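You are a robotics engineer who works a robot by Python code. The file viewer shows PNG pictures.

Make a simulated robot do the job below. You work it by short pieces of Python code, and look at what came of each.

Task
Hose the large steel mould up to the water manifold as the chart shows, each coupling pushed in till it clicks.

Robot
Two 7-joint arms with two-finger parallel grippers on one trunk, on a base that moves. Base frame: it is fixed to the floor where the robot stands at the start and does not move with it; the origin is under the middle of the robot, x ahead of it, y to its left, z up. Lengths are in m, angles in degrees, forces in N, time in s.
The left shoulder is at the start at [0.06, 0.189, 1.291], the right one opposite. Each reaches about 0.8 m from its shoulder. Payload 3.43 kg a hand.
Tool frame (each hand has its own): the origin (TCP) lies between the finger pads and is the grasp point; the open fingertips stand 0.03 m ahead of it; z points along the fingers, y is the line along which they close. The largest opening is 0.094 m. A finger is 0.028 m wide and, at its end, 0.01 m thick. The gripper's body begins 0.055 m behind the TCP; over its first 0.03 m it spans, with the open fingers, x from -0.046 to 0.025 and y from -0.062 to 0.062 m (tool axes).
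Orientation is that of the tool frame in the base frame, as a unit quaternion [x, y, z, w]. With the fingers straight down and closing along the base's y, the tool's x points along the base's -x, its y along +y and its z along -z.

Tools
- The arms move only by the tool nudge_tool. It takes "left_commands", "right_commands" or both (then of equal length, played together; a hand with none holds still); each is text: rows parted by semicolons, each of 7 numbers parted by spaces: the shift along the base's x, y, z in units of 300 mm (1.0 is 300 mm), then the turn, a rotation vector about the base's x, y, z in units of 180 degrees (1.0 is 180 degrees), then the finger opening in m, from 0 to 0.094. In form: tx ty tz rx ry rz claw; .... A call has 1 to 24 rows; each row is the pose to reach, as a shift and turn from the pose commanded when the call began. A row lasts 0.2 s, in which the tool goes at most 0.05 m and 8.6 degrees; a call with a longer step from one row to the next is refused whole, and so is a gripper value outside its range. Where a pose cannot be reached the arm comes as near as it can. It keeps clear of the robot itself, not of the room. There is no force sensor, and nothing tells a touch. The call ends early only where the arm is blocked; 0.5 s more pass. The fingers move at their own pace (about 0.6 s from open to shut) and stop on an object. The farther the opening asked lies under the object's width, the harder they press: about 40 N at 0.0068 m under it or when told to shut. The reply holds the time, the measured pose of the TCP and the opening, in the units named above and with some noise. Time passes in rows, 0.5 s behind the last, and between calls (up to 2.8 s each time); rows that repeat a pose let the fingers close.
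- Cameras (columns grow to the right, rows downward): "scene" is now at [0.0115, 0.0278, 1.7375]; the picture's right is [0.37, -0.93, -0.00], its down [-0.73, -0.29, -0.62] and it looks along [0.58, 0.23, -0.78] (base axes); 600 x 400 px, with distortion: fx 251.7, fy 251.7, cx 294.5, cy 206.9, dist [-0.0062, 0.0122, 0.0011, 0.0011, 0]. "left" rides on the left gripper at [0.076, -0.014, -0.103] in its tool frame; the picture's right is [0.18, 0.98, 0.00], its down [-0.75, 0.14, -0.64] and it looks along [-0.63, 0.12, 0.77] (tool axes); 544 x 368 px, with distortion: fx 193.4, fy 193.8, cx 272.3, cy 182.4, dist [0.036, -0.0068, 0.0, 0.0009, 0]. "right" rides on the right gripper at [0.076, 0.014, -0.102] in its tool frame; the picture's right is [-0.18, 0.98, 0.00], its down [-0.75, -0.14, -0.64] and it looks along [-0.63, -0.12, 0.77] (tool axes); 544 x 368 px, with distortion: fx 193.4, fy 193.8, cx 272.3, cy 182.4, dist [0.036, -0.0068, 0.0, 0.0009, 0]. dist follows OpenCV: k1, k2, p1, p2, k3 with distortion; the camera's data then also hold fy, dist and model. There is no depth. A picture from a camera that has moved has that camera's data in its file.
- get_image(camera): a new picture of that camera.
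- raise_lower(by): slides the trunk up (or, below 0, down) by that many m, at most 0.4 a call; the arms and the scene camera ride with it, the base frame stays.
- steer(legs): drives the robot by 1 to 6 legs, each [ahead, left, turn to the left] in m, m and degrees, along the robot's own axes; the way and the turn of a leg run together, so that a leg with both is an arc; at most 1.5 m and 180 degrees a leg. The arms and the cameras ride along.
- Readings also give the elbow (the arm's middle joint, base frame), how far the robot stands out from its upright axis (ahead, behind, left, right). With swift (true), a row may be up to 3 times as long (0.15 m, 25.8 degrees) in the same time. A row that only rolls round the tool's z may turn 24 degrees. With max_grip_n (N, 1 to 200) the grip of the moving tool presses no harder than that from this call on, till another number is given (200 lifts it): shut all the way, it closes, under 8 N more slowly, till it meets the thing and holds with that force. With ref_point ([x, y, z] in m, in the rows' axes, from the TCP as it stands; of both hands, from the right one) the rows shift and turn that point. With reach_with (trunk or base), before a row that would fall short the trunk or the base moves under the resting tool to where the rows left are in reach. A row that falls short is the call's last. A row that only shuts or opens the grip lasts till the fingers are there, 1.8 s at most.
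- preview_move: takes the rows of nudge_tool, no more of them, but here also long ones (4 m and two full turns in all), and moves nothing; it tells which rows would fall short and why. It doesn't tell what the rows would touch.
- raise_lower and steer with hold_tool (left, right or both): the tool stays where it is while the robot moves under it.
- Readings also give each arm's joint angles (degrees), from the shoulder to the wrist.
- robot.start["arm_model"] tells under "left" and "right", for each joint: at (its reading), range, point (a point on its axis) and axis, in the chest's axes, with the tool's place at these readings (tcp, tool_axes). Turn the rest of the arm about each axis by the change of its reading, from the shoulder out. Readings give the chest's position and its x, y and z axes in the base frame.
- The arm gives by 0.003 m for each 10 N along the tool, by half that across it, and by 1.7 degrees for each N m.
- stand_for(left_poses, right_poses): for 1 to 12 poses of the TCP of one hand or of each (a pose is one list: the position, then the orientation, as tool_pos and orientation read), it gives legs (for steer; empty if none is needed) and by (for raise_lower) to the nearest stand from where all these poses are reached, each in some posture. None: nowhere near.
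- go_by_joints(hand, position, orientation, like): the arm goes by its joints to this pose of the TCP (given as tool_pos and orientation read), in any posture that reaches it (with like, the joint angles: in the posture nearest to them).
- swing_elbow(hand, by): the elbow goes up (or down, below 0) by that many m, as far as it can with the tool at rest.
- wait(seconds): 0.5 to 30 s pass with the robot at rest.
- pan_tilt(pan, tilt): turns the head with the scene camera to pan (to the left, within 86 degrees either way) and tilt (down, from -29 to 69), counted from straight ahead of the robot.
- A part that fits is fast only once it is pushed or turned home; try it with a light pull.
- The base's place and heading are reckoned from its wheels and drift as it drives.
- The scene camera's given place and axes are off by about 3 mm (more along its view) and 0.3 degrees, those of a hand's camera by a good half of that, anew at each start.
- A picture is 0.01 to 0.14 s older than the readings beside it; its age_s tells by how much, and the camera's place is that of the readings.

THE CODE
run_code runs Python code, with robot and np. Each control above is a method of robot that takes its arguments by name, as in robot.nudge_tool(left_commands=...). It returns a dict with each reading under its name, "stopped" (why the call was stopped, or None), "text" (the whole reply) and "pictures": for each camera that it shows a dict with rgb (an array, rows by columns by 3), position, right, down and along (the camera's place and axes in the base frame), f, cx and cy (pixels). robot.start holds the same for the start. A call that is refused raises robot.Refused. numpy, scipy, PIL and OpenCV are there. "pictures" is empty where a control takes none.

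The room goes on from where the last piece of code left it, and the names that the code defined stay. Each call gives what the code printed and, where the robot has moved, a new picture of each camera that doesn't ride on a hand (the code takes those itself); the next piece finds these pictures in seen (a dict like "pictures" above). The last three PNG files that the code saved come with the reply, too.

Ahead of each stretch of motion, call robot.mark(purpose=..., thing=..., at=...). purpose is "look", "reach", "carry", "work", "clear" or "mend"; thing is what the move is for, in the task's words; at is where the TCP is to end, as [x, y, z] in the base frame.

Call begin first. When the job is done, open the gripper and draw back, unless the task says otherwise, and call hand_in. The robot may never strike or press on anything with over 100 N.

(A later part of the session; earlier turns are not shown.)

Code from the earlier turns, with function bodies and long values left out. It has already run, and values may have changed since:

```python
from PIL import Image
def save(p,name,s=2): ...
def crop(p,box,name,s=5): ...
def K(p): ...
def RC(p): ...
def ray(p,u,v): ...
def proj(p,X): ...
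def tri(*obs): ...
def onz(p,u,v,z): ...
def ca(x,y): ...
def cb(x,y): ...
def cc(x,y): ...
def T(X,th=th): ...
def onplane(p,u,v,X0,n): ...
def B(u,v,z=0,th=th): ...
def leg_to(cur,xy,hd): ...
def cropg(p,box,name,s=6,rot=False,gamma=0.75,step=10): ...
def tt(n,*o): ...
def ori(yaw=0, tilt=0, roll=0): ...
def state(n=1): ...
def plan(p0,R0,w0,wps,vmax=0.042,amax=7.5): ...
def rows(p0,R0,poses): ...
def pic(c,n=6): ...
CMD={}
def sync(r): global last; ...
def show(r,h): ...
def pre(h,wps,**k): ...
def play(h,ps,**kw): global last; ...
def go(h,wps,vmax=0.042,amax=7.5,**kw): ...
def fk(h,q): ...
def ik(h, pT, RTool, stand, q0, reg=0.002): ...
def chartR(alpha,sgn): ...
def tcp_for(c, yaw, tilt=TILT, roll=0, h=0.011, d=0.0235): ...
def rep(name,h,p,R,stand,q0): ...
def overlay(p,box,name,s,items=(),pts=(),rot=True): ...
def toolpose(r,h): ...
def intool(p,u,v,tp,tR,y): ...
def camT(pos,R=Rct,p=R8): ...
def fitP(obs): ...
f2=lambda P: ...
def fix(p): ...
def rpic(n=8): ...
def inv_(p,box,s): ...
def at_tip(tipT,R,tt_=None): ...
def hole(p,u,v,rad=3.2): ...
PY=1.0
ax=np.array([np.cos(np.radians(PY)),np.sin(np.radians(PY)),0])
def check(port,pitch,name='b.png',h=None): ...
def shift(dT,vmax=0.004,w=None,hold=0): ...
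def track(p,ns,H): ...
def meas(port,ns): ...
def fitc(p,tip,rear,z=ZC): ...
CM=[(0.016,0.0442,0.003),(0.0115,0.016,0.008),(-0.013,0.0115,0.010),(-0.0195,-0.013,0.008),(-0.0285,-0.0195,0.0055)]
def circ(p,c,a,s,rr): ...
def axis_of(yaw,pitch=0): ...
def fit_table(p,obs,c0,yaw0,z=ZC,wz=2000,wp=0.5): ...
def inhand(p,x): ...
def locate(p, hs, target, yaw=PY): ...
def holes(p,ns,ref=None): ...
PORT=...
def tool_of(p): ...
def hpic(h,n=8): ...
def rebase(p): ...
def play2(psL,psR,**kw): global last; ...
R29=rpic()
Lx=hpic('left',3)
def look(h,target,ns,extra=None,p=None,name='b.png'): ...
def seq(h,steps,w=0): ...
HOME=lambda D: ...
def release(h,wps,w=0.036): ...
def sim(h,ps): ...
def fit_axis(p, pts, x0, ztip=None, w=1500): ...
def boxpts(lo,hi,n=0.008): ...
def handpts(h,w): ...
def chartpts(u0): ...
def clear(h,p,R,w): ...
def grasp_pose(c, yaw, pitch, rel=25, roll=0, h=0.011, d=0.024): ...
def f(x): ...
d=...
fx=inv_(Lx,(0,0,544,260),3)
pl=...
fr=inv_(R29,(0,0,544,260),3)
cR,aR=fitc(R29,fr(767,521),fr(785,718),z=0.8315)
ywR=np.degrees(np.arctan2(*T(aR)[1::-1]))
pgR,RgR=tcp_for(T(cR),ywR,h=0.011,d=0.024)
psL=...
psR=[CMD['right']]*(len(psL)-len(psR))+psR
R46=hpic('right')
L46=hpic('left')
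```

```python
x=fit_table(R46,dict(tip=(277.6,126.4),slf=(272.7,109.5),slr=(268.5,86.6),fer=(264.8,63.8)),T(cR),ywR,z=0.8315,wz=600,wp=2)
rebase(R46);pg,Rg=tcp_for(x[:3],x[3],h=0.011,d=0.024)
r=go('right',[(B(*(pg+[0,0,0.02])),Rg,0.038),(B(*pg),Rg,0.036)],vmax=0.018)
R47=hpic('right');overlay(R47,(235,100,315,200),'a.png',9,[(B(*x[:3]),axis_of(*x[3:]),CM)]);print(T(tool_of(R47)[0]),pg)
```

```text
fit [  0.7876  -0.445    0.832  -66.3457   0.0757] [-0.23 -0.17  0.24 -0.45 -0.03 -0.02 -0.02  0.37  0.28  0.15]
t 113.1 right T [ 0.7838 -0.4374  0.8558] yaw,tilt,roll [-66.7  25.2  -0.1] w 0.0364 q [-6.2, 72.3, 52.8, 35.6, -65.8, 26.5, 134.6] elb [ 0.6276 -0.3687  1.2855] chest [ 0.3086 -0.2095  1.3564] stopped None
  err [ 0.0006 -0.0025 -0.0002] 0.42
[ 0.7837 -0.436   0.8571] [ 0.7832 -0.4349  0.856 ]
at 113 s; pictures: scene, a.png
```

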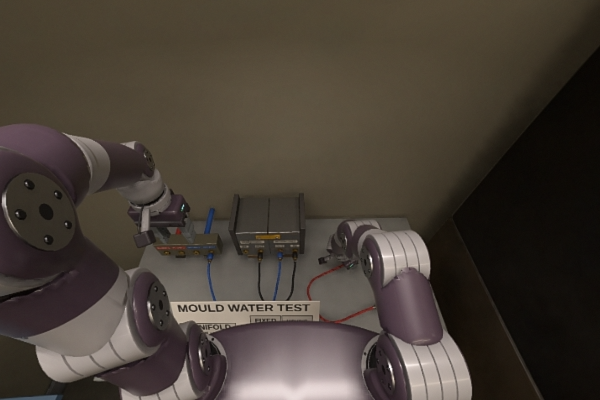

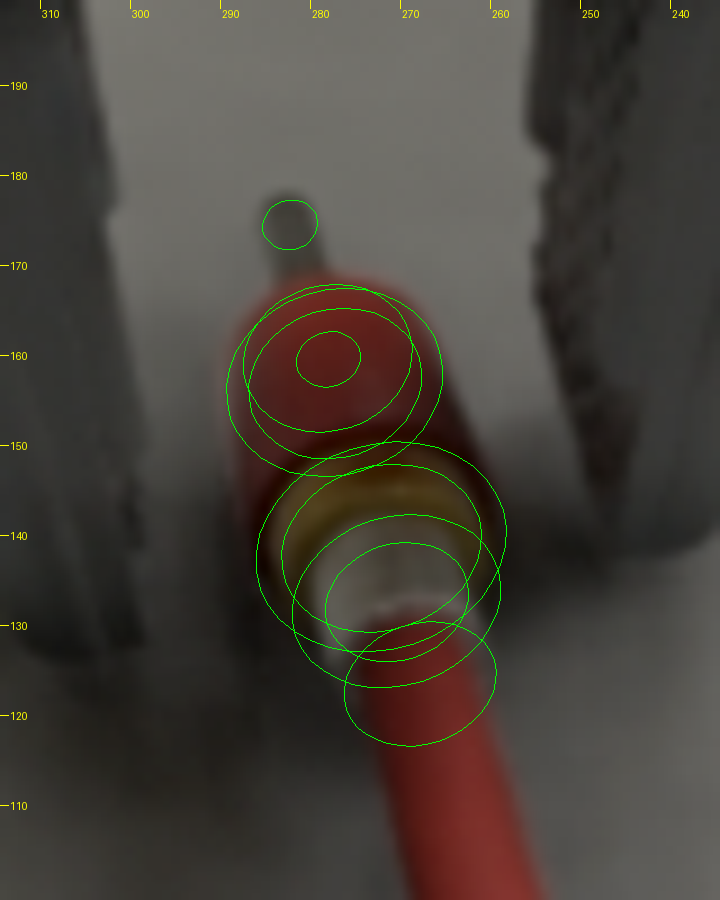

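```python
p0,R0,_=CMD['right'];p1=p0-axis_of(x[3])*0.0012+[0,0,-0.0005]
r=play('right',[(p1,R0,0.036),(p1,R0,0.0)])
R48=hpic('right');cropg(R48,(235,100,315,200),'a.png',10,True,gamma=0.55)
robot.mark(purpose='carry',thing='red hose coupling to manifold FLOW 2',at=B(0.725,0.25,0.91).tolist())
pT=T(p1)
wp=[(B(pT[0],pT[1],0.91),ori(-62,20,0),0),(B(0.77,-0.42,1.02),ori(-15,3,0),0),(B(0.755,-0.35,1.07),ori(45,0,0),0),(B(0.745,-0.26,1.06),ori(85,0,0),0)]
ps=pre('right',wp);sim('right',ps)
```

```text
t 113.8 right T [ 0.7825 -0.4356  0.854 ] yaw,tilt,roll [-66.7  25.1  -0.2] w 0.0193 q [-6.4, 72.6, 52.6, 35.5, -65.7, 26.6, 134.6] elb [ 0.6261 -0.3686  1.2851] chest [ 0.3086 -0.2094  1.3563] stopped None
  err [-0.0002 -0.0018 -0.0015] 0.42
23 every row is in reach
[ -6  67  54  40 -65  24 132] 0.0 0.0 [ 0.63 -0.37  1.31] [ 0.75 -0.36  1.06] [ 0.78 -0.43  0.88]
[ -4  57  54  51 -63  20 125] 0.0 0.0 [ 0.63 -0.38  1.35] [ 0.75 -0.37  1.11] [ 0.78 -0.43  0.91]
[ -3  53  51  59 -62  17 117] 0.0 0.0 [ 0.64 -0.39  1.38] [ 0.75 -0.38  1.13] [ 0.78 -0.43  0.94]
[ -2  50  46  68 -60  14 107] 0.0 0.0 [ 0.64 -0.39  1.41] [ 0.75 -0.39  1.16] [ 0.78 -0.43  0.96]
[ -1  51  37  78 -56  11  96] 0.0 0.0 [ 0.65 -0.4   1.43] [ 0.75 -0.4   1.18] [ 0.78 -0.43  0.97]
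[  0  54  25  88 -49   9  81] 0.0 0.0 [ 0.66 -0.4   1.45] [ 0.75 -0.4   1.19] [ 0.78 -0.43  0.99]
[  1  58  13  97 -33   8  58] 0.0 0.01 [ 0.66 -0.41  1.46] [ 0.75 -0.41  1.21] [ 0.77 -0.43  1.  ]
[  2  58   8 100 -13   9  30] 0.0 0.01 [ 0.66 -0.41  1.47] [ 0.76 -0.41  1.22] [ 0.77 -0.42  1.01]
[  2  57   7 101  -3  12  13] 0.0 0.0 [ 0.66 -0.41  1.48] [ 0.76 -0.42  1.23] [ 0.77 -0.42  1.02]
[  2  56   7 102  -2  13   5] 0.0 0.0 [ 0.65 -0.41  1.49] [ 0.76 -0.41  1.24] [ 0.77 -0.41  1.03]
[  1  54   7 103  -1  14  -2] 0.0 0.0 [ 0.65 -0.41  1.5 ] [ 0.76 -0.41  1.24] [ 0.77 -0.41  1.04]
[  0  53   6 104   0  14  -9] 0.0 0.0 [ 0.65 -0.4   1.5 ] [ 0.76 -0.4   1.25] [ 0.76 -0.4   1.05]
[ -1  52   6 105   0  15 -15] 0.0 0.0 [ 0.64 -0.39  1.51] [ 0.76 -0.39  1.26] [ 0.76 -0.39  1.06]
[ -3  51   6 105   0  16 -21] 0.0 0.0 [ 0.64 -0.39  1.51] [ 0.76 -0.38  1.27] [ 0.76 -0.38  1.06]
[ -4  50   6 106   0  17 -27] 0.0 0.0 [ 0.64 -0.38  1.52] [ 0.76 -0.37  1.27] [ 0.76 -0.37  1.07]
[ -6  50   6 106   0  18 -32] 0.0 0.0 [ 0.64 -0.37  1.52] [ 0.76 -0.36  1.27] [ 0.76 -0.36  1.07]
[ -8  50   5 106   0  19 -38] 0.0 0.0 [ 0.64 -0.36  1.52] [ 0.76 -0.35  1.27] [ 0.75 -0.35  1.07]
[ -9  50   6 106   0  19 -43] 0.0 0.0 [ 0.64 -0.36  1.52] [ 0.75 -0.34  1.27] [ 0.75 -0.34  1.07]
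[-12  50   5 106   0  19 -48] 0.0 0.0 [ 0.63 -0.35  1.52] [ 0.75 -0.32  1.27] [ 0.75 -0.32  1.07]
[-14  51   5 105   0  19 -53] 0.0 0.0 [ 0.63 -0.33  1.52] [ 0.75 -0.31  1.27] [ 0.75 -0.31  1.07]
[-17  51   5 104   0  19 -58] 0.0 0.0 [ 0.63 -0.32  1.51] [ 0.75 -0.29  1.27] [ 0.75 -0.29  1.07]
[-19  52   5 103   0  20 -63] 0.0 0.0 [ 0.63 -0.31  1.51] [ 0.75 -0.27  1.27] [ 0.75 -0.27  1.06]
[-21  53   5 103   0  20 -65] 0.0 0.0 [ 0.63 -0.3   1.51] [ 0.75 -0.26  1.27] [ 0.74 -0.26  1.06]
at 114 s; pictures: scene, a.png
```

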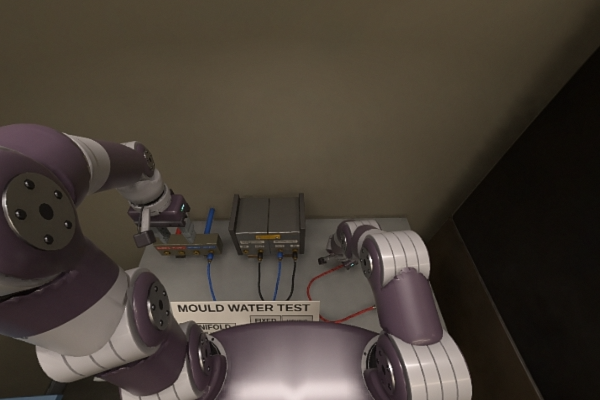

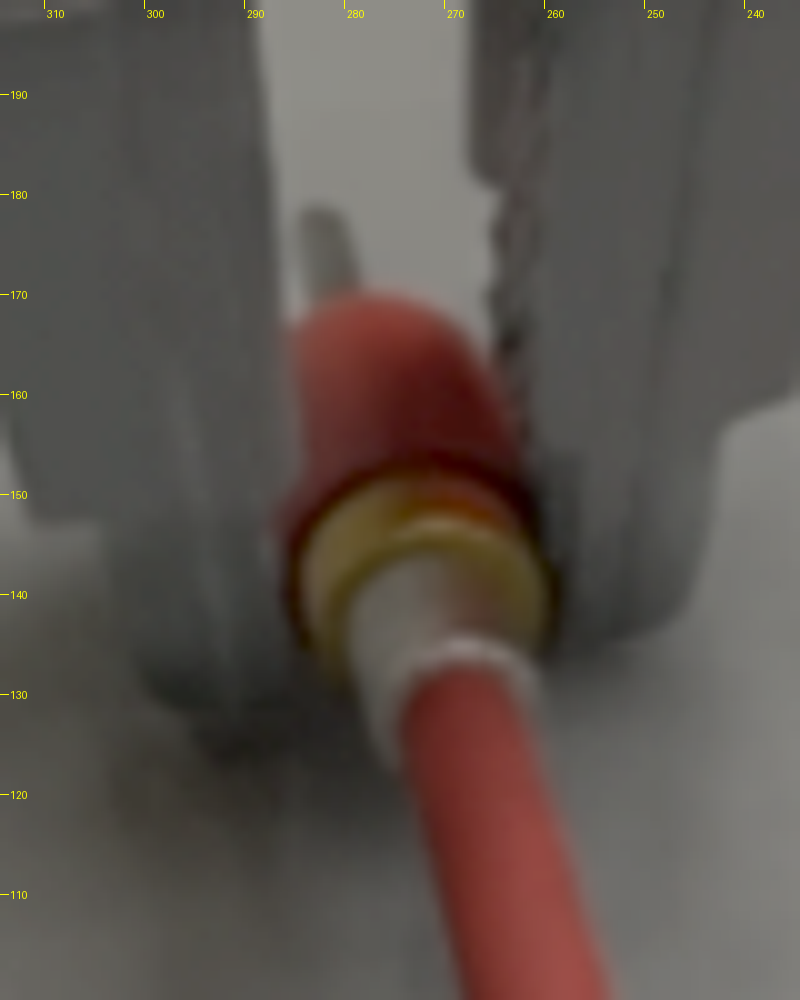

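```python
xR=fit_table(R48,dict(tip=(282.4,178.9),slf=(277.3,170.3),slr=(272.6,153.6),fer=(268.3,135.2)),x[:3],x[3],z=0.8325,wz=800,wp=2);inhand(R48,xR)
r=play('right',ps)
Lx=hpic('left',3);cropg(Lx,(0,0,400,220),'l.png',4,True,step=20)
r=robot.steer(legs=[[0,0.262,0]]);sync(r);show(r,'right');print(r['robot x, y, heading'])
L49=hpic('left');R49=hpic('right');S49=pic('scene',4);fr=cropg(R49,(0,0,544,260),'r.png',3,True,step=20);fl=cropg(L49,(0,0,400,220),'a.png',4,True,step=20)
```

```text
fit [  0.7871  -0.4442   0.8322 -66.2184  -0.05  ] [-0.09  0.13  0.24 -0.04 -0.06  0.57 -0.06 -0.48 -0.21 -0.1 ]
centre [0.     0.     0.0254] tip [-0.0399  0.0004  0.0443] pitch 25.30197086572751 side 0.4286495050048108
t 119.0 right T [ 0.7448 -0.2609  1.0582] yaw,tilt,roll [84.9 -0.   0. ] w 0.0193 q [-19.9, 55.4, -0.2, 106.2, 0.0, 18.4, -64.9] elb [ 0.6313 -0.3048  1.5088] chest [ 0.3085 -0.209   1.3564] stopped None
  err [-0.0002 -0.0009 -0.0018] 0.07
t 121.0 right T [0.7442 0.0027 1.058 ] yaw,tilt,roll [84.7  0.2  0.1] w 0.0193 q [-19.8, 55.3, -0.2, 106.3, 0.1, 18.5, -65.1] elb [ 0.6304 -0.0345  1.5124] chest [0.3078 0.0569 1.3567] stopped None
[0.2647, 0.1712, 21.8]
at 121 s; pictures: scene, l.png, r.png, a.png
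```

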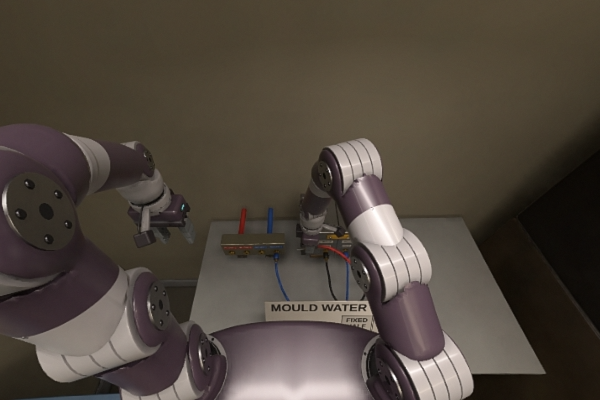

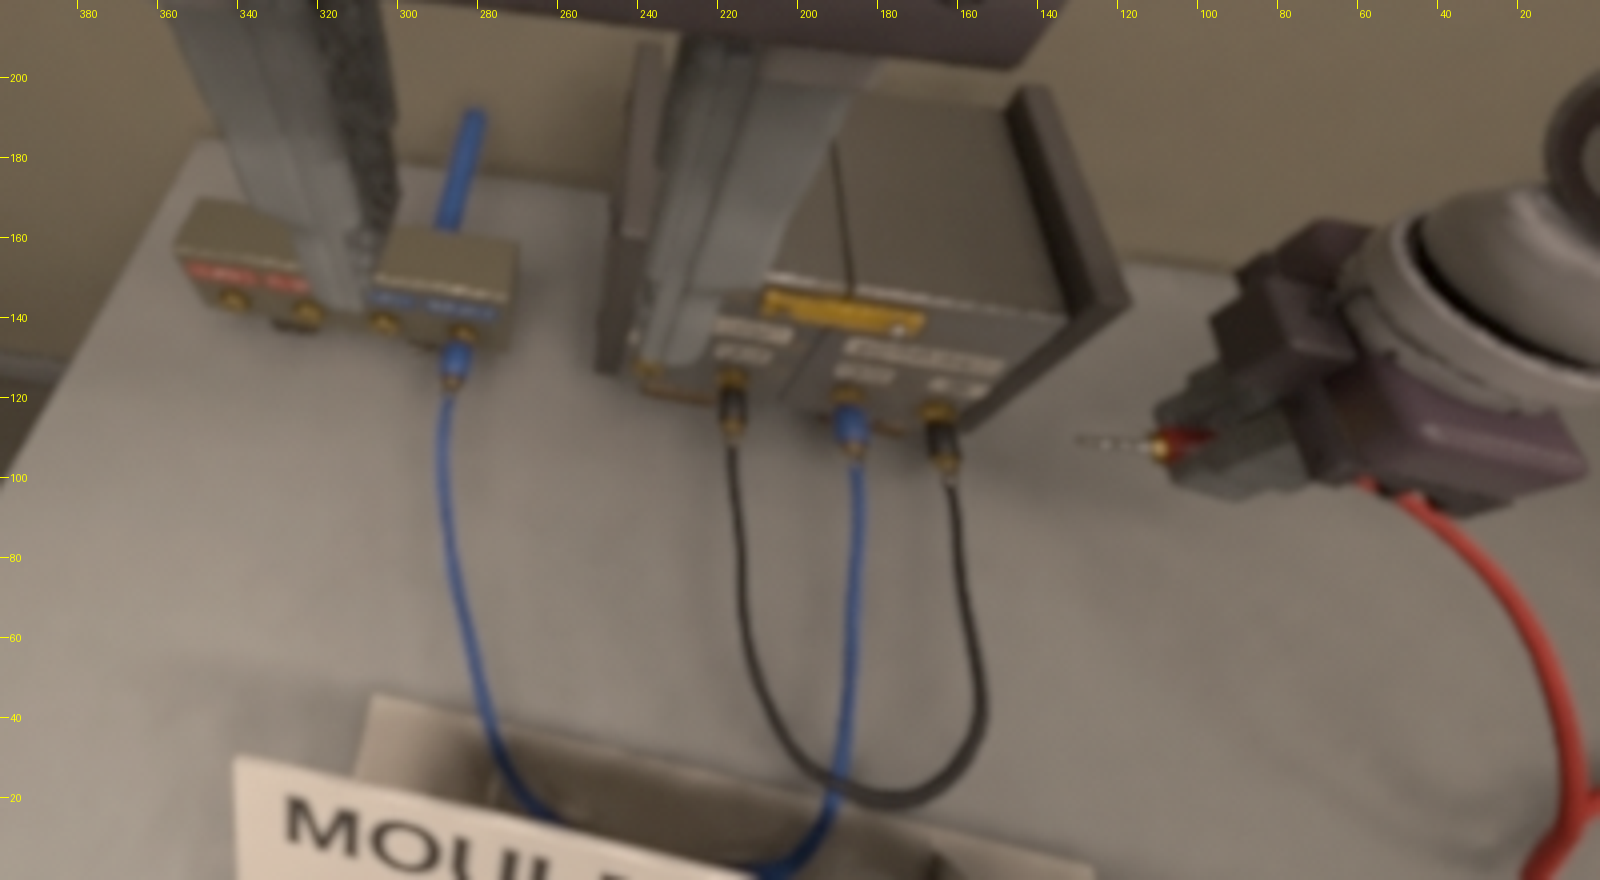

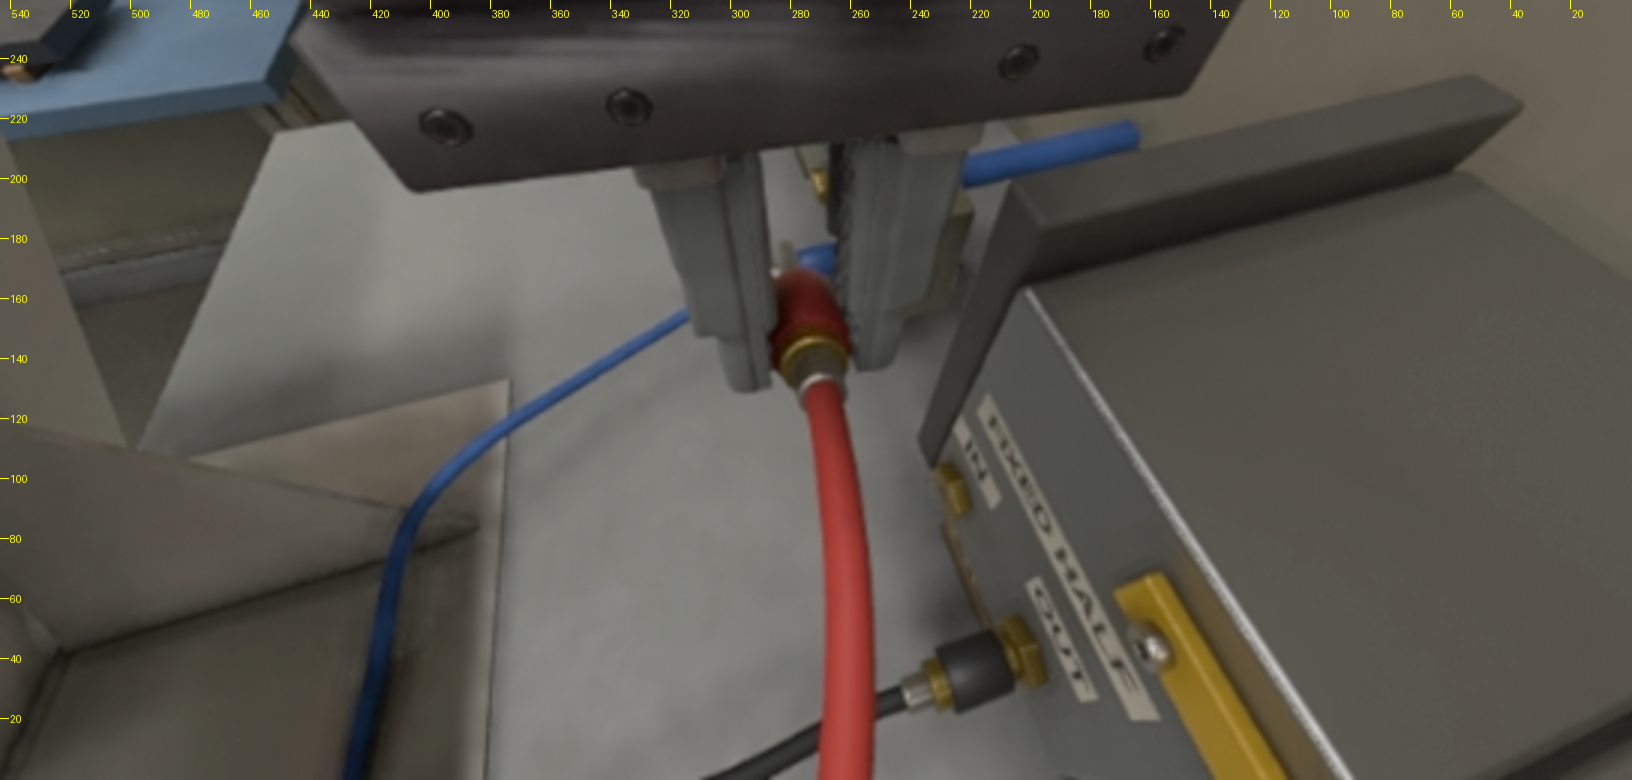

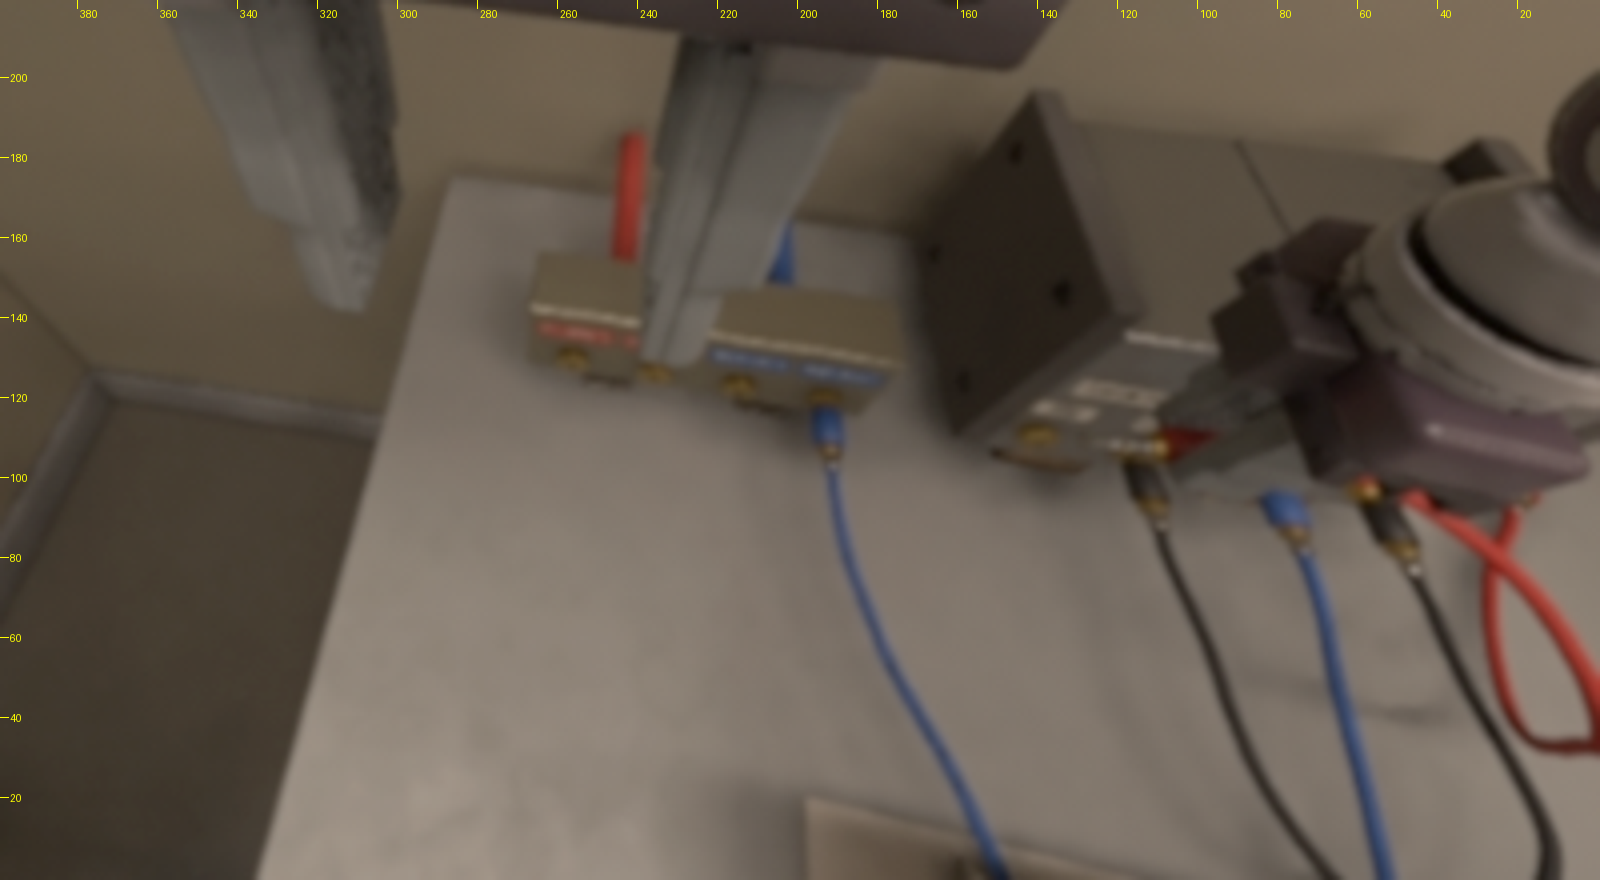

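```python
print([T(onz(*fl(*q),0.83)).round(3) for q in[(1535,497),(1518,515),(1492,600),(1510,715),(1560,746)]])
cropg(L49,(0,0,120,130),'a.png',8,True,gamma=0.5);cropg(S49,(300,200,460,330),'s.png',8,gamma=0.6);cropg(Lx,(0,0,120,130),'b.png',8,True,gamma=0.5)
```

```text
[array([ 0.856, -0.37 ,  0.83 ]), array([ 0.84 , -0.351,  0.83 ]), array([ 0.778, -0.302,  0.83 ]), array([ 0.711, -0.275,  0.83 ]), array([ 0.699, -0.295,  0.83 ])]
at 121 s; pictures: a.png, s.png, b.png
```

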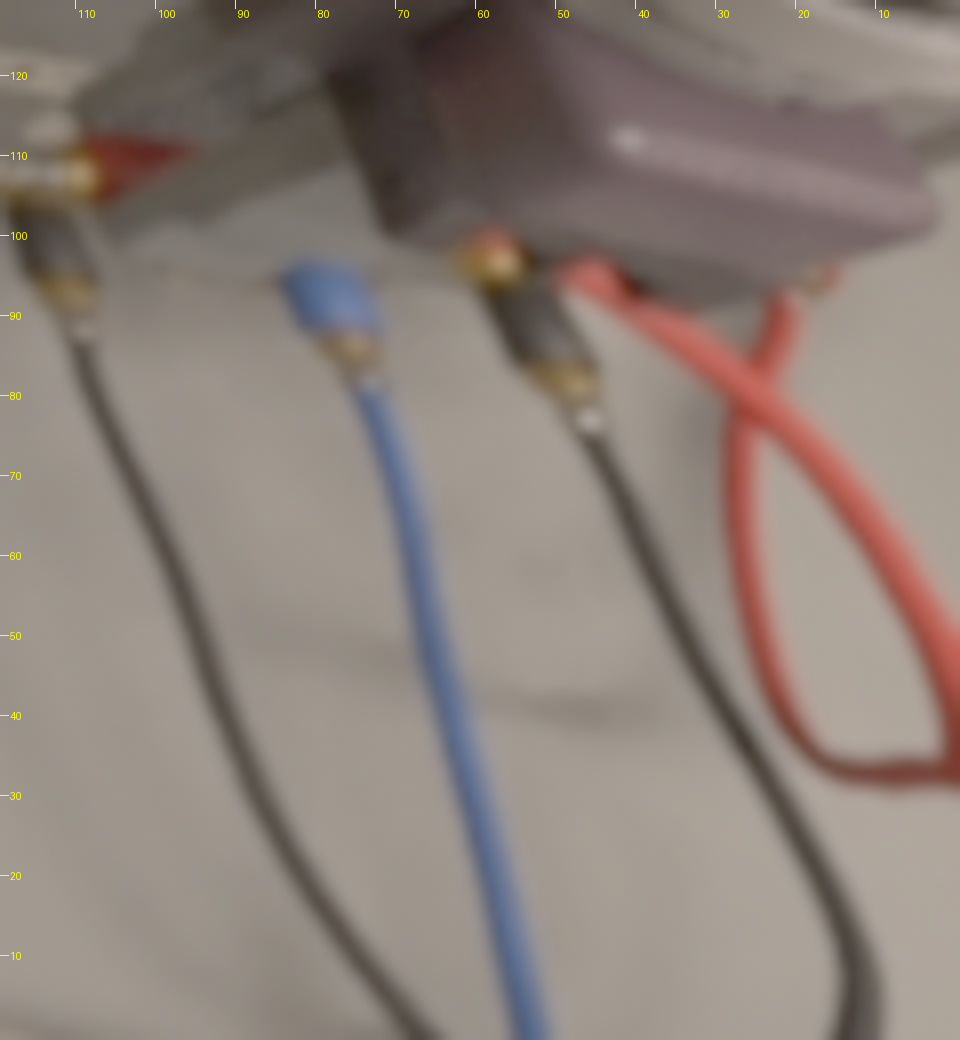

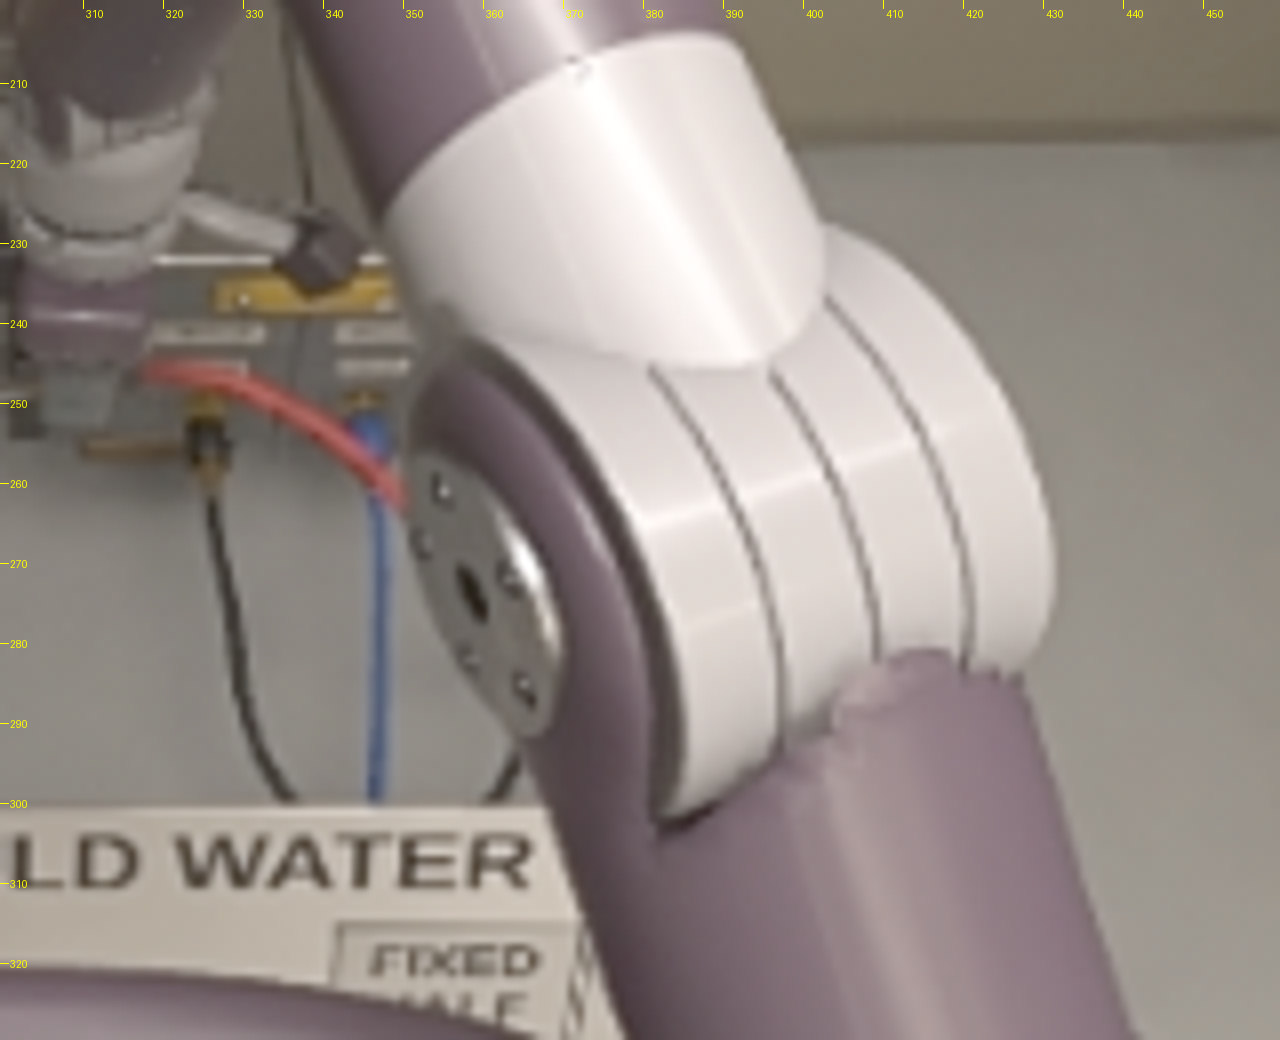

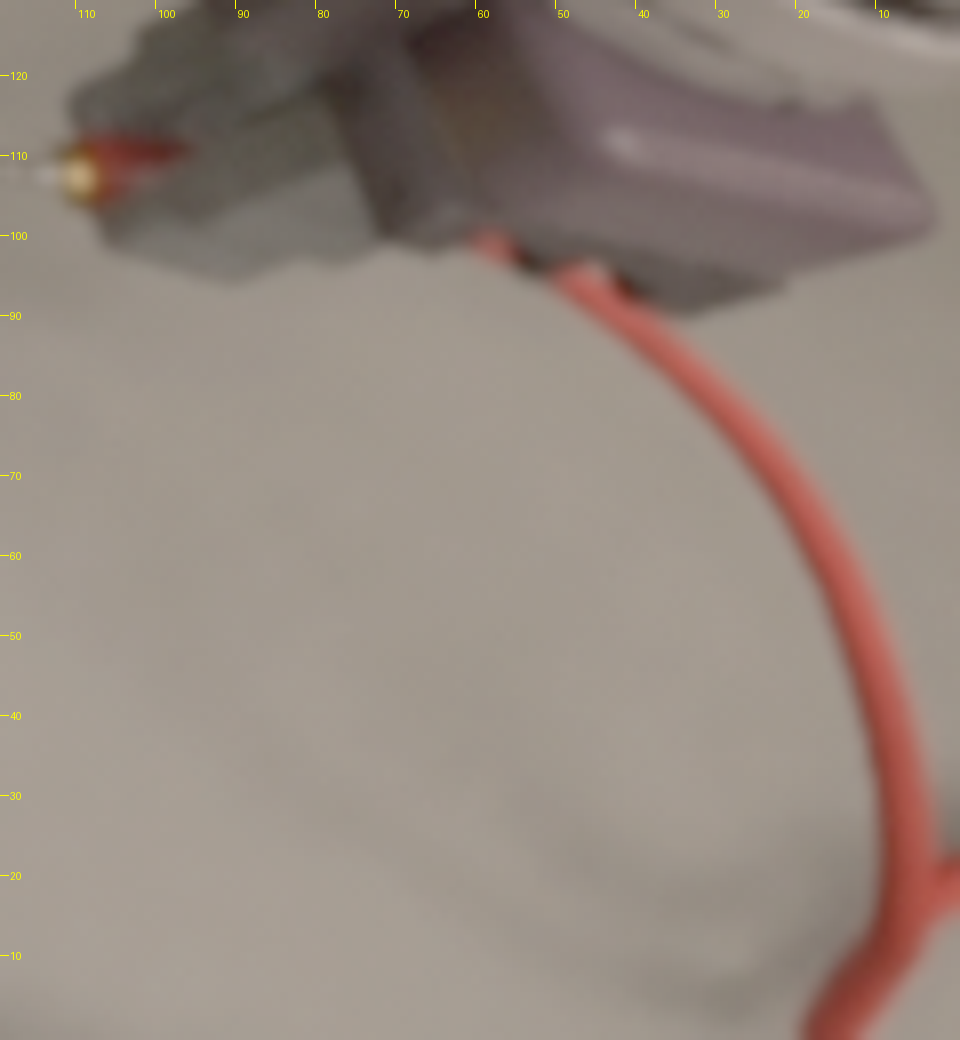

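```python
rebase(R49)
PIT=24.5;TIPT=np.array([-0.0404,0.0,0.0443])
print('R2 from left cam',T(onz(*fl(824,397),0.886)),'F1',T(onz(*fl(574,358),0.886)),'FI',T(onz(*fr(948,492),0.886)),PORT['F2'])
port=PORT['F2']+[0,0.001,0];Rp=ori(PY,PIT,4);pp=at_tip(port-ax*0.026,Rp)
wp=[(B(0.74,0.10,1.035),ori(70,0,0),0),(B(0.725,0.205,0.985),ori(35,9,2),0),(B(0.716,0.24,0.94),ori(10,20,4),0),(pp,Rp,0)]
ps=pre('right',wp,vmax=0.035);sim('right',ps)
```

```text
R2 from left cam [0.8083 0.1333 0.886 ] F1 [0.8044 0.3117 0.886 ] FI [ 0.8045 -0.0077  0.886 ] [0.7965 0.2505 0.8863]
14 every row is in reach
[-23  57  -1 104   0  20 -60] 0.0 0.0 [ 0.63 -0.02  1.5 ] [0.74 0.02 1.26] [0.74 0.02 1.06]
[-27  60  -2 100   0  22 -51] 0.0 0.0 [ 0.62 -0.    1.49] [0.74 0.06 1.25] [0.74 0.06 1.05]
[-31  63  -2  96   0  24 -41] 0.0 0.0 [0.62 0.02 1.48] [0.74 0.09 1.24] [0.74 0.09 1.04]
[-34  65  -3  93   2  23 -33] 0.0 0.0 [0.62 0.03 1.47] [0.74 0.11 1.23] [0.74 0.12 1.03]
[-37  68  -3  90   3  22 -25] 0.0 0.0 [0.61 0.05 1.45] [0.73 0.13 1.22] [0.74 0.14 1.02]
[-39  70  -3  88   4  20 -16] 0.0 0.0 [0.61 0.06 1.44] [0.72 0.15 1.21] [0.73 0.17 1.01]
[-41  72  -3  86   4  19  -7] 0.0 0.0 [0.6  0.07 1.43] [0.71 0.17 1.2 ] [0.73 0.19 1.  ]
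[-43  74  -3  84   3  16   3] 0.0 0.0 [0.6  0.08 1.42] [0.71 0.18 1.19] [0.73 0.2  0.99]
[-45  75  -3  83  -4  13  18] 0.0 0.0 [0.59 0.09 1.41] [0.69 0.19 1.18] [0.72 0.21 0.98]
[-47  75   2  80 -20  10  43] 0.0 0.0 [0.58 0.1  1.4 ] [0.68 0.2  1.17] [0.72 0.22 0.97]
[-49  69  19  68 -39  10  69] 0.0 0.01 [0.57 0.1  1.38] [0.66 0.2  1.15] [0.72 0.23 0.96]
[-51  67  32  55 -49  13  88] 0.0 0.0 [0.55 0.1  1.36] [0.65 0.21 1.13] [0.72 0.24 0.94]
[-53  70  37  44 -55  18 101] 0.0 0.0 [0.54 0.1  1.33] [0.64 0.23 1.11] [0.72 0.25 0.92]
[-55  73  38  39 -57  20 106] 0.0 0.0 [0.53 0.1  1.31] [0.63 0.23 1.1 ] [0.72 0.25 0.91]
at 121 s; pictures: scene
```

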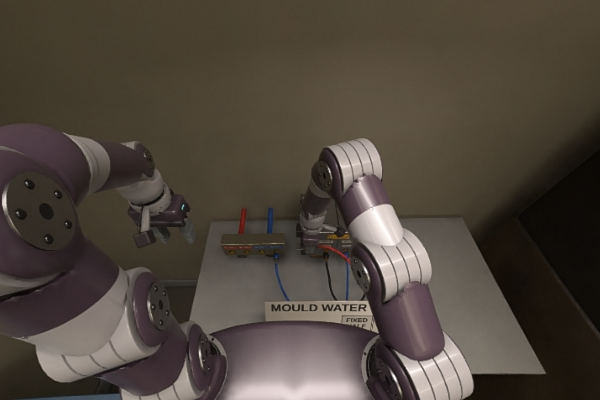

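```python
import inspect
print(len(ps))
for p in ps:
    print(np.round(T(p[0]),3) if hasattr(p[0],'__len__') else p, np.round(p[1].as_euler('xyz',degrees=True),1), p[2])
print(CMD)
```

```text
14
[0.743 0.024 1.057] [179.9   0.  -75.7] 0.0
[0.742 0.057 1.048] [180.    0.  -80.6] 0.0
[0.741 0.09  1.038] [180.    0.  -86.1] 0.0
[0.738 0.118 1.028] [-179.9    1.3  -92.9] 0.0
[0.735 0.143 1.019] [ 179.9    3.2 -100. ] 0.0
[0.732 0.166 1.009] [ 179.6    5.  -107.1] 0.0
[0.729 0.185 0.999] [ 179.     6.8 -114.2] 0.0
[0.726 0.201 0.988] [ 178.2    8.5 -121.3] 0.0
[0.723 0.214 0.977] [ 178.    11.1 -128.2] 0.0
[0.72  0.224 0.967] [ 177.6   14.1 -134.9] 0.0
[0.718 0.232 0.955] [ 176.9   16.9 -141.8] 0.0
[0.716 0.239 0.941] [ 175.9   19.7 -148.8] 0.0
[0.715 0.246 0.922] [ 175.7   22.9 -155.5] 0.0
[0.715 0.248 0.91 ] [ 175.6   24.4 -158.8] 0.0
{'left': (array([0.4607, 0.5344, 1.3227]), Rotation.from_matrix(array([[-0.9278, -0.373 ,  0.    ],
                            [-0.373 ,  0.9278,  0.    ],
                            [-0.    ,  0.    , -1.    ]])), 0.05), 'right': (array([0.6862, 0.2857, 1.0605]), Rotation.from_matrix(array([[ 0.2876, -0.9578, -0.0014],
                            [-0.9578, -0.2876, -0.0001],
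                            [-0.0003,  0.0014, -1.    ]])), 0.0)}
at 121 s; pictures: none, as the robot has not moved
```

```python
robot.mark(purpose='carry',thing='red hose coupling to manifold FLOW 2',at=[float(x) for x in ps[-1][0]])
r=play('right',ps)
p=hpic('right')
Image.fromarray(p['rgb'].astype(np.uint8)).resize((1088,736),Image.LANCZOS).save('a.png')
print(port)
```

```text
t 124.7 right T [0.7164 0.2467 0.9086] yaw,tilt,roll [ 1.4 24.6  3.7] w 0.0193 q [-53.9, 75.0, 30.6, 48.1, -65.8, 18.8, 115.2] elb [0.5422 0.1103 1.3248] chest [0.3079 0.0593 1.3567] stopped None
  err [ 0.001  -0.0017 -0.0012] 0.47
[0.7965 0.2515 0.8863]
at 125 s; pictures: scene, a.png
```

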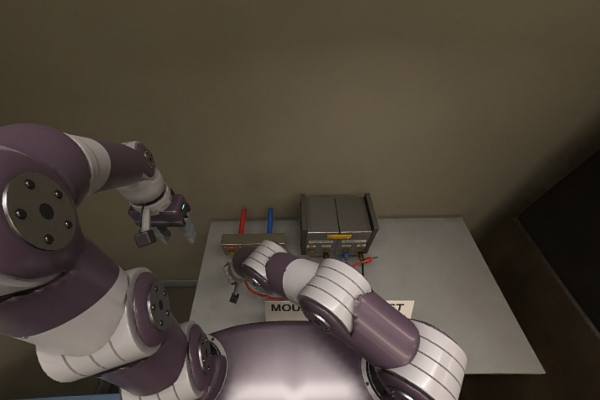

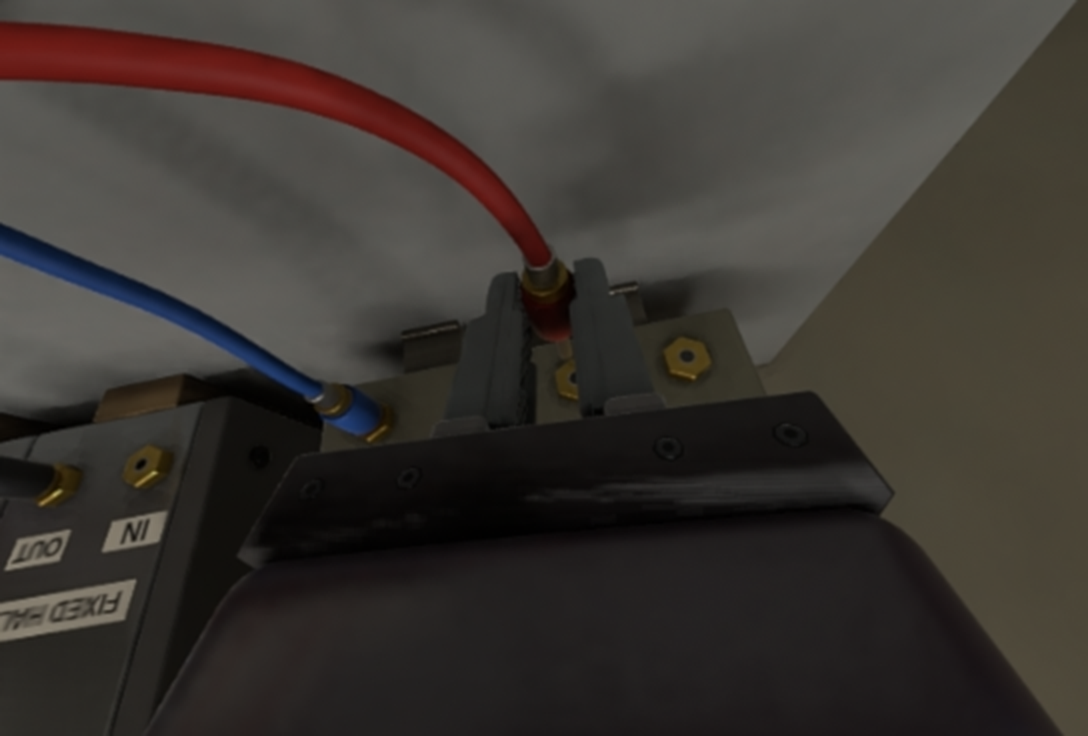

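```python
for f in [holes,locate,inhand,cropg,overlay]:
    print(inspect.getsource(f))
_,X,d=look('right','F2',['F1','FI'],p=p)
print(X)
```

```text
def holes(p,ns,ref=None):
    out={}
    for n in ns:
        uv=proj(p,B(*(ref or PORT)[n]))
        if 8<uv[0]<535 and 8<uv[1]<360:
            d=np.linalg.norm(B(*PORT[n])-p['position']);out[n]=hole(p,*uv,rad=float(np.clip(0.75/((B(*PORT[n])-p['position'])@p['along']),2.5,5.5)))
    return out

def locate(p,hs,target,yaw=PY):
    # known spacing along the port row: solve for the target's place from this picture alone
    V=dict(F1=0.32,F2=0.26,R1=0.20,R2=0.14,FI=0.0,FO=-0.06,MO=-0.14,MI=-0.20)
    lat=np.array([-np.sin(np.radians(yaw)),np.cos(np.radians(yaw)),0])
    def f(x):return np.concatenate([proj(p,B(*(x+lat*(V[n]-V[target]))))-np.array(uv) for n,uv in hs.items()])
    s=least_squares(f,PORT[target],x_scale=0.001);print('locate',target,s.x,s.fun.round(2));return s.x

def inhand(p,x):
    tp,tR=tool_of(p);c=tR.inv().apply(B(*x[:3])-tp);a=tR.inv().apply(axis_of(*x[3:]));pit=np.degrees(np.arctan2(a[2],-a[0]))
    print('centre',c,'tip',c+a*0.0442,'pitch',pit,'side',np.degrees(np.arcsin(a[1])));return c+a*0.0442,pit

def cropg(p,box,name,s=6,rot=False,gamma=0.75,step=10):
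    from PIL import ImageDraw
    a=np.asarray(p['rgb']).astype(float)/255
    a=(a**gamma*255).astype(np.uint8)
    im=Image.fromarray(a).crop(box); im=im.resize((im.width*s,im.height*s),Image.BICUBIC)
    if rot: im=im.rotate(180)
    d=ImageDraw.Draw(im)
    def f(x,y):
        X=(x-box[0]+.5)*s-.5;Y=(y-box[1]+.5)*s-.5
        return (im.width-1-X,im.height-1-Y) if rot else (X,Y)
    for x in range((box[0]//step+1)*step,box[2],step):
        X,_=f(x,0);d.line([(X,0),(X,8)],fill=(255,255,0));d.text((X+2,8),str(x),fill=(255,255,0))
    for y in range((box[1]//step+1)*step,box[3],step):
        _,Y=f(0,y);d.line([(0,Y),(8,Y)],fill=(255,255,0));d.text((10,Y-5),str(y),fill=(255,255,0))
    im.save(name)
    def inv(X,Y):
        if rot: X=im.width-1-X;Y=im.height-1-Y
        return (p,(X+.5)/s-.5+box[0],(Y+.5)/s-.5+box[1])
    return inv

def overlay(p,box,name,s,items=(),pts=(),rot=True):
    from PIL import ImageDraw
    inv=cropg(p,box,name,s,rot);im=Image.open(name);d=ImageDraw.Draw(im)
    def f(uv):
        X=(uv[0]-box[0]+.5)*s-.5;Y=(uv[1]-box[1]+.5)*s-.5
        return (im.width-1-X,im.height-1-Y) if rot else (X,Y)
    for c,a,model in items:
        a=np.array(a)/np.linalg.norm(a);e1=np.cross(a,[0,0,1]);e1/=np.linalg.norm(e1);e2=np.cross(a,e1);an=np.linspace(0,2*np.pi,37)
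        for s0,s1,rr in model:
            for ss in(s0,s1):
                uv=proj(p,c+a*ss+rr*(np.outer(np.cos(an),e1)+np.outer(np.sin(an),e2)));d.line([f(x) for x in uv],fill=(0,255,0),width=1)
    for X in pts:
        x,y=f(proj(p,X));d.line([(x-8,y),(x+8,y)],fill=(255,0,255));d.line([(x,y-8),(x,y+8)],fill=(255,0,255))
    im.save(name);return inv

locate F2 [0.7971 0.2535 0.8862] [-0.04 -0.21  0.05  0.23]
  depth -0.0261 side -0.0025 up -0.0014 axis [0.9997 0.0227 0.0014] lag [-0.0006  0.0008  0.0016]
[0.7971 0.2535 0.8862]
at 125 s; pictures: b.png
```

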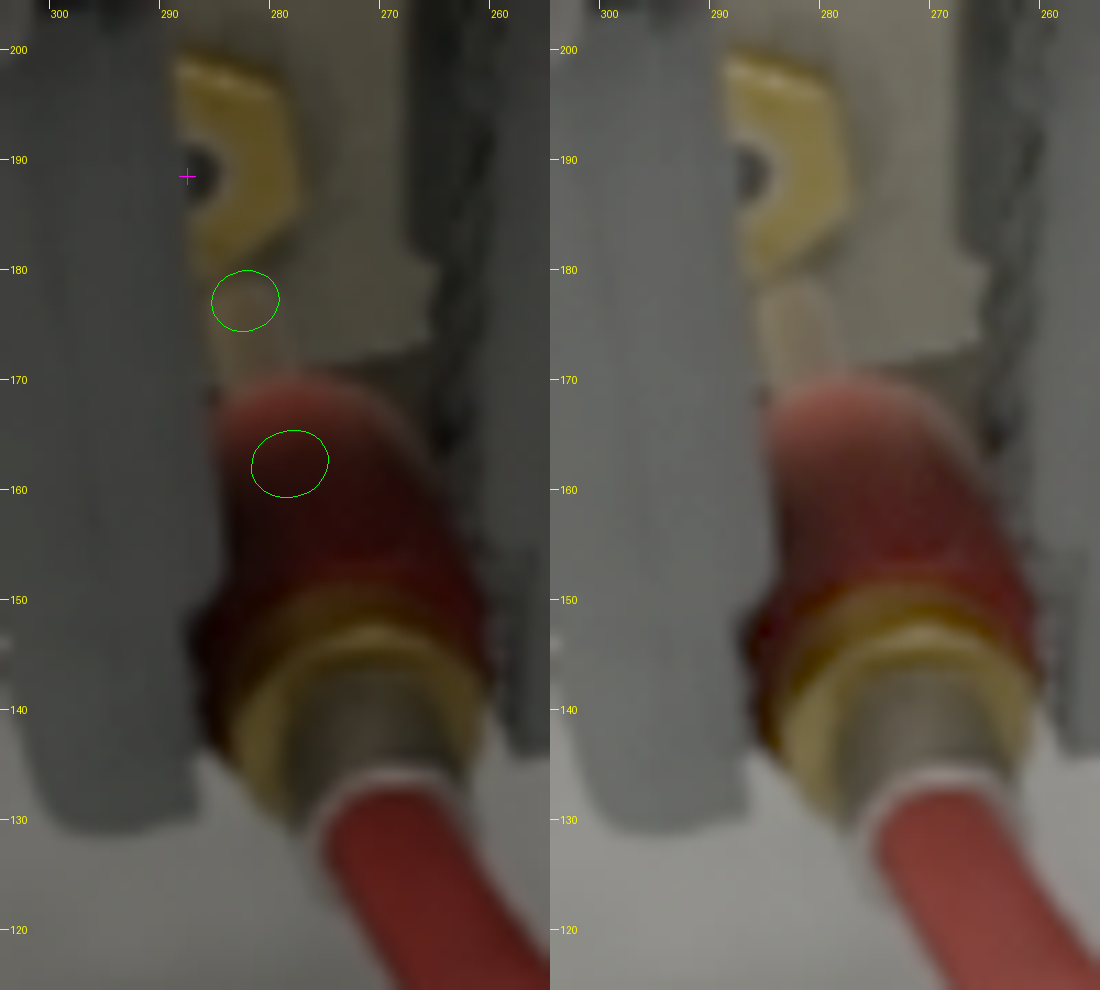

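```python
port=X.copy();rebase(p)
TIPT=np.array(TIPT)+np.array([0.0002,0.0005,0.0005])
tgt=at_tip(port-ax*0.005,Rp)
robot.mark(purpose='work',thing='push red hose coupling into manifold FLOW 2',at=[float(x) for x in at_tip(port+ax*0.028,Rp)])
r=go('right',[(tgt,Rp,0.0)],vmax=0.012)
p,X,d=look('right','F2',['F1','FI'])
```

```text
t 125.6 right T [0.7371 0.2471 0.9099] yaw,tilt,roll [ 0.9 24.5  3.9] w 0.0193 q [-51.8, 78.9, 24.1, 48.5, -60.3, 18.9, 108.0] elb [0.5523 0.1053 1.3175] chest [0.3083 0.059  1.3567] stopped None
  err [ 0.0001 -0.0032 -0.0003] 0.1
locate F2 [0.7973 0.2528 0.887 ] [ 0.06  0.28 -0.07 -0.32]
  depth -0.0043 side -0.0010 up -0.0002 axis [ 0.9999  0.0126 -0.0025] lag [-0.001   0.0013 -0.0008]
at 126 s; pictures: scene, b.png
```

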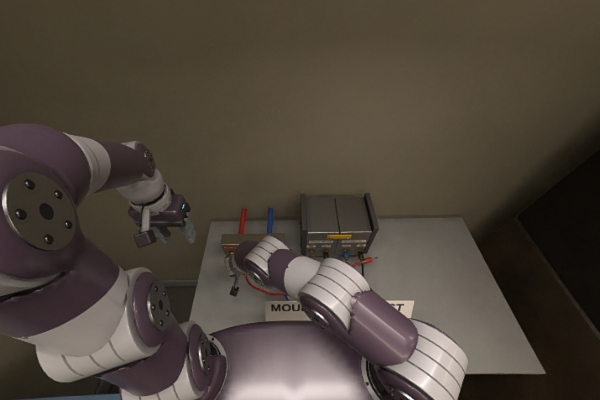

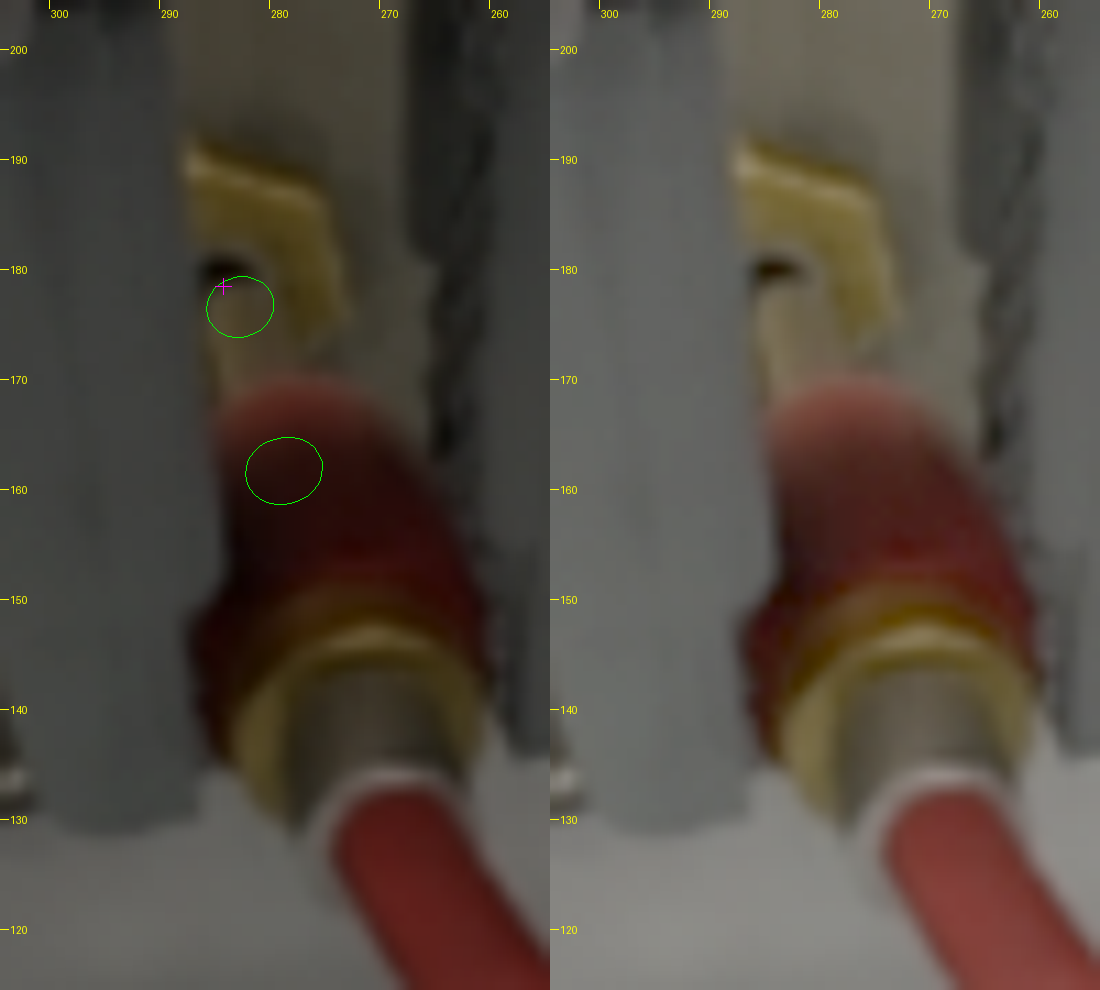

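```python
r=seq('right',[(0.002,0.0007,0.0002),(0.005,0.0007,0.0002),(0.008,0.0007,0.0002),(0.012,0.0007,0.0002)])
p,X,d=look('right','F2',['F1','FI'])
```

```text
t 126.7 right T [0.7492 0.2492 0.9086] yaw,tilt,roll [ 0.9 24.5  3.9] w 0.0193 q [-50.8, 81.6, 20.2, 48.2, -56.9, 19.1, 103.5] elb [0.5568 0.1044 1.3151] chest [0.3082 0.0592 1.3567] stopped None
  err [ 0.0002 -0.0019 -0.0018] 0.1
locate F2 [0.7968 0.2544 0.8858] [ 0.01  0.06 -0.01 -0.07]
  depth 0.0077 side 0.0000 up -0.0001 axis [ 0.9999  0.0129 -0.002 ] lag [-0.0004 -0.0005  0.0006]
at 127 s; pictures: scene, b.png
```

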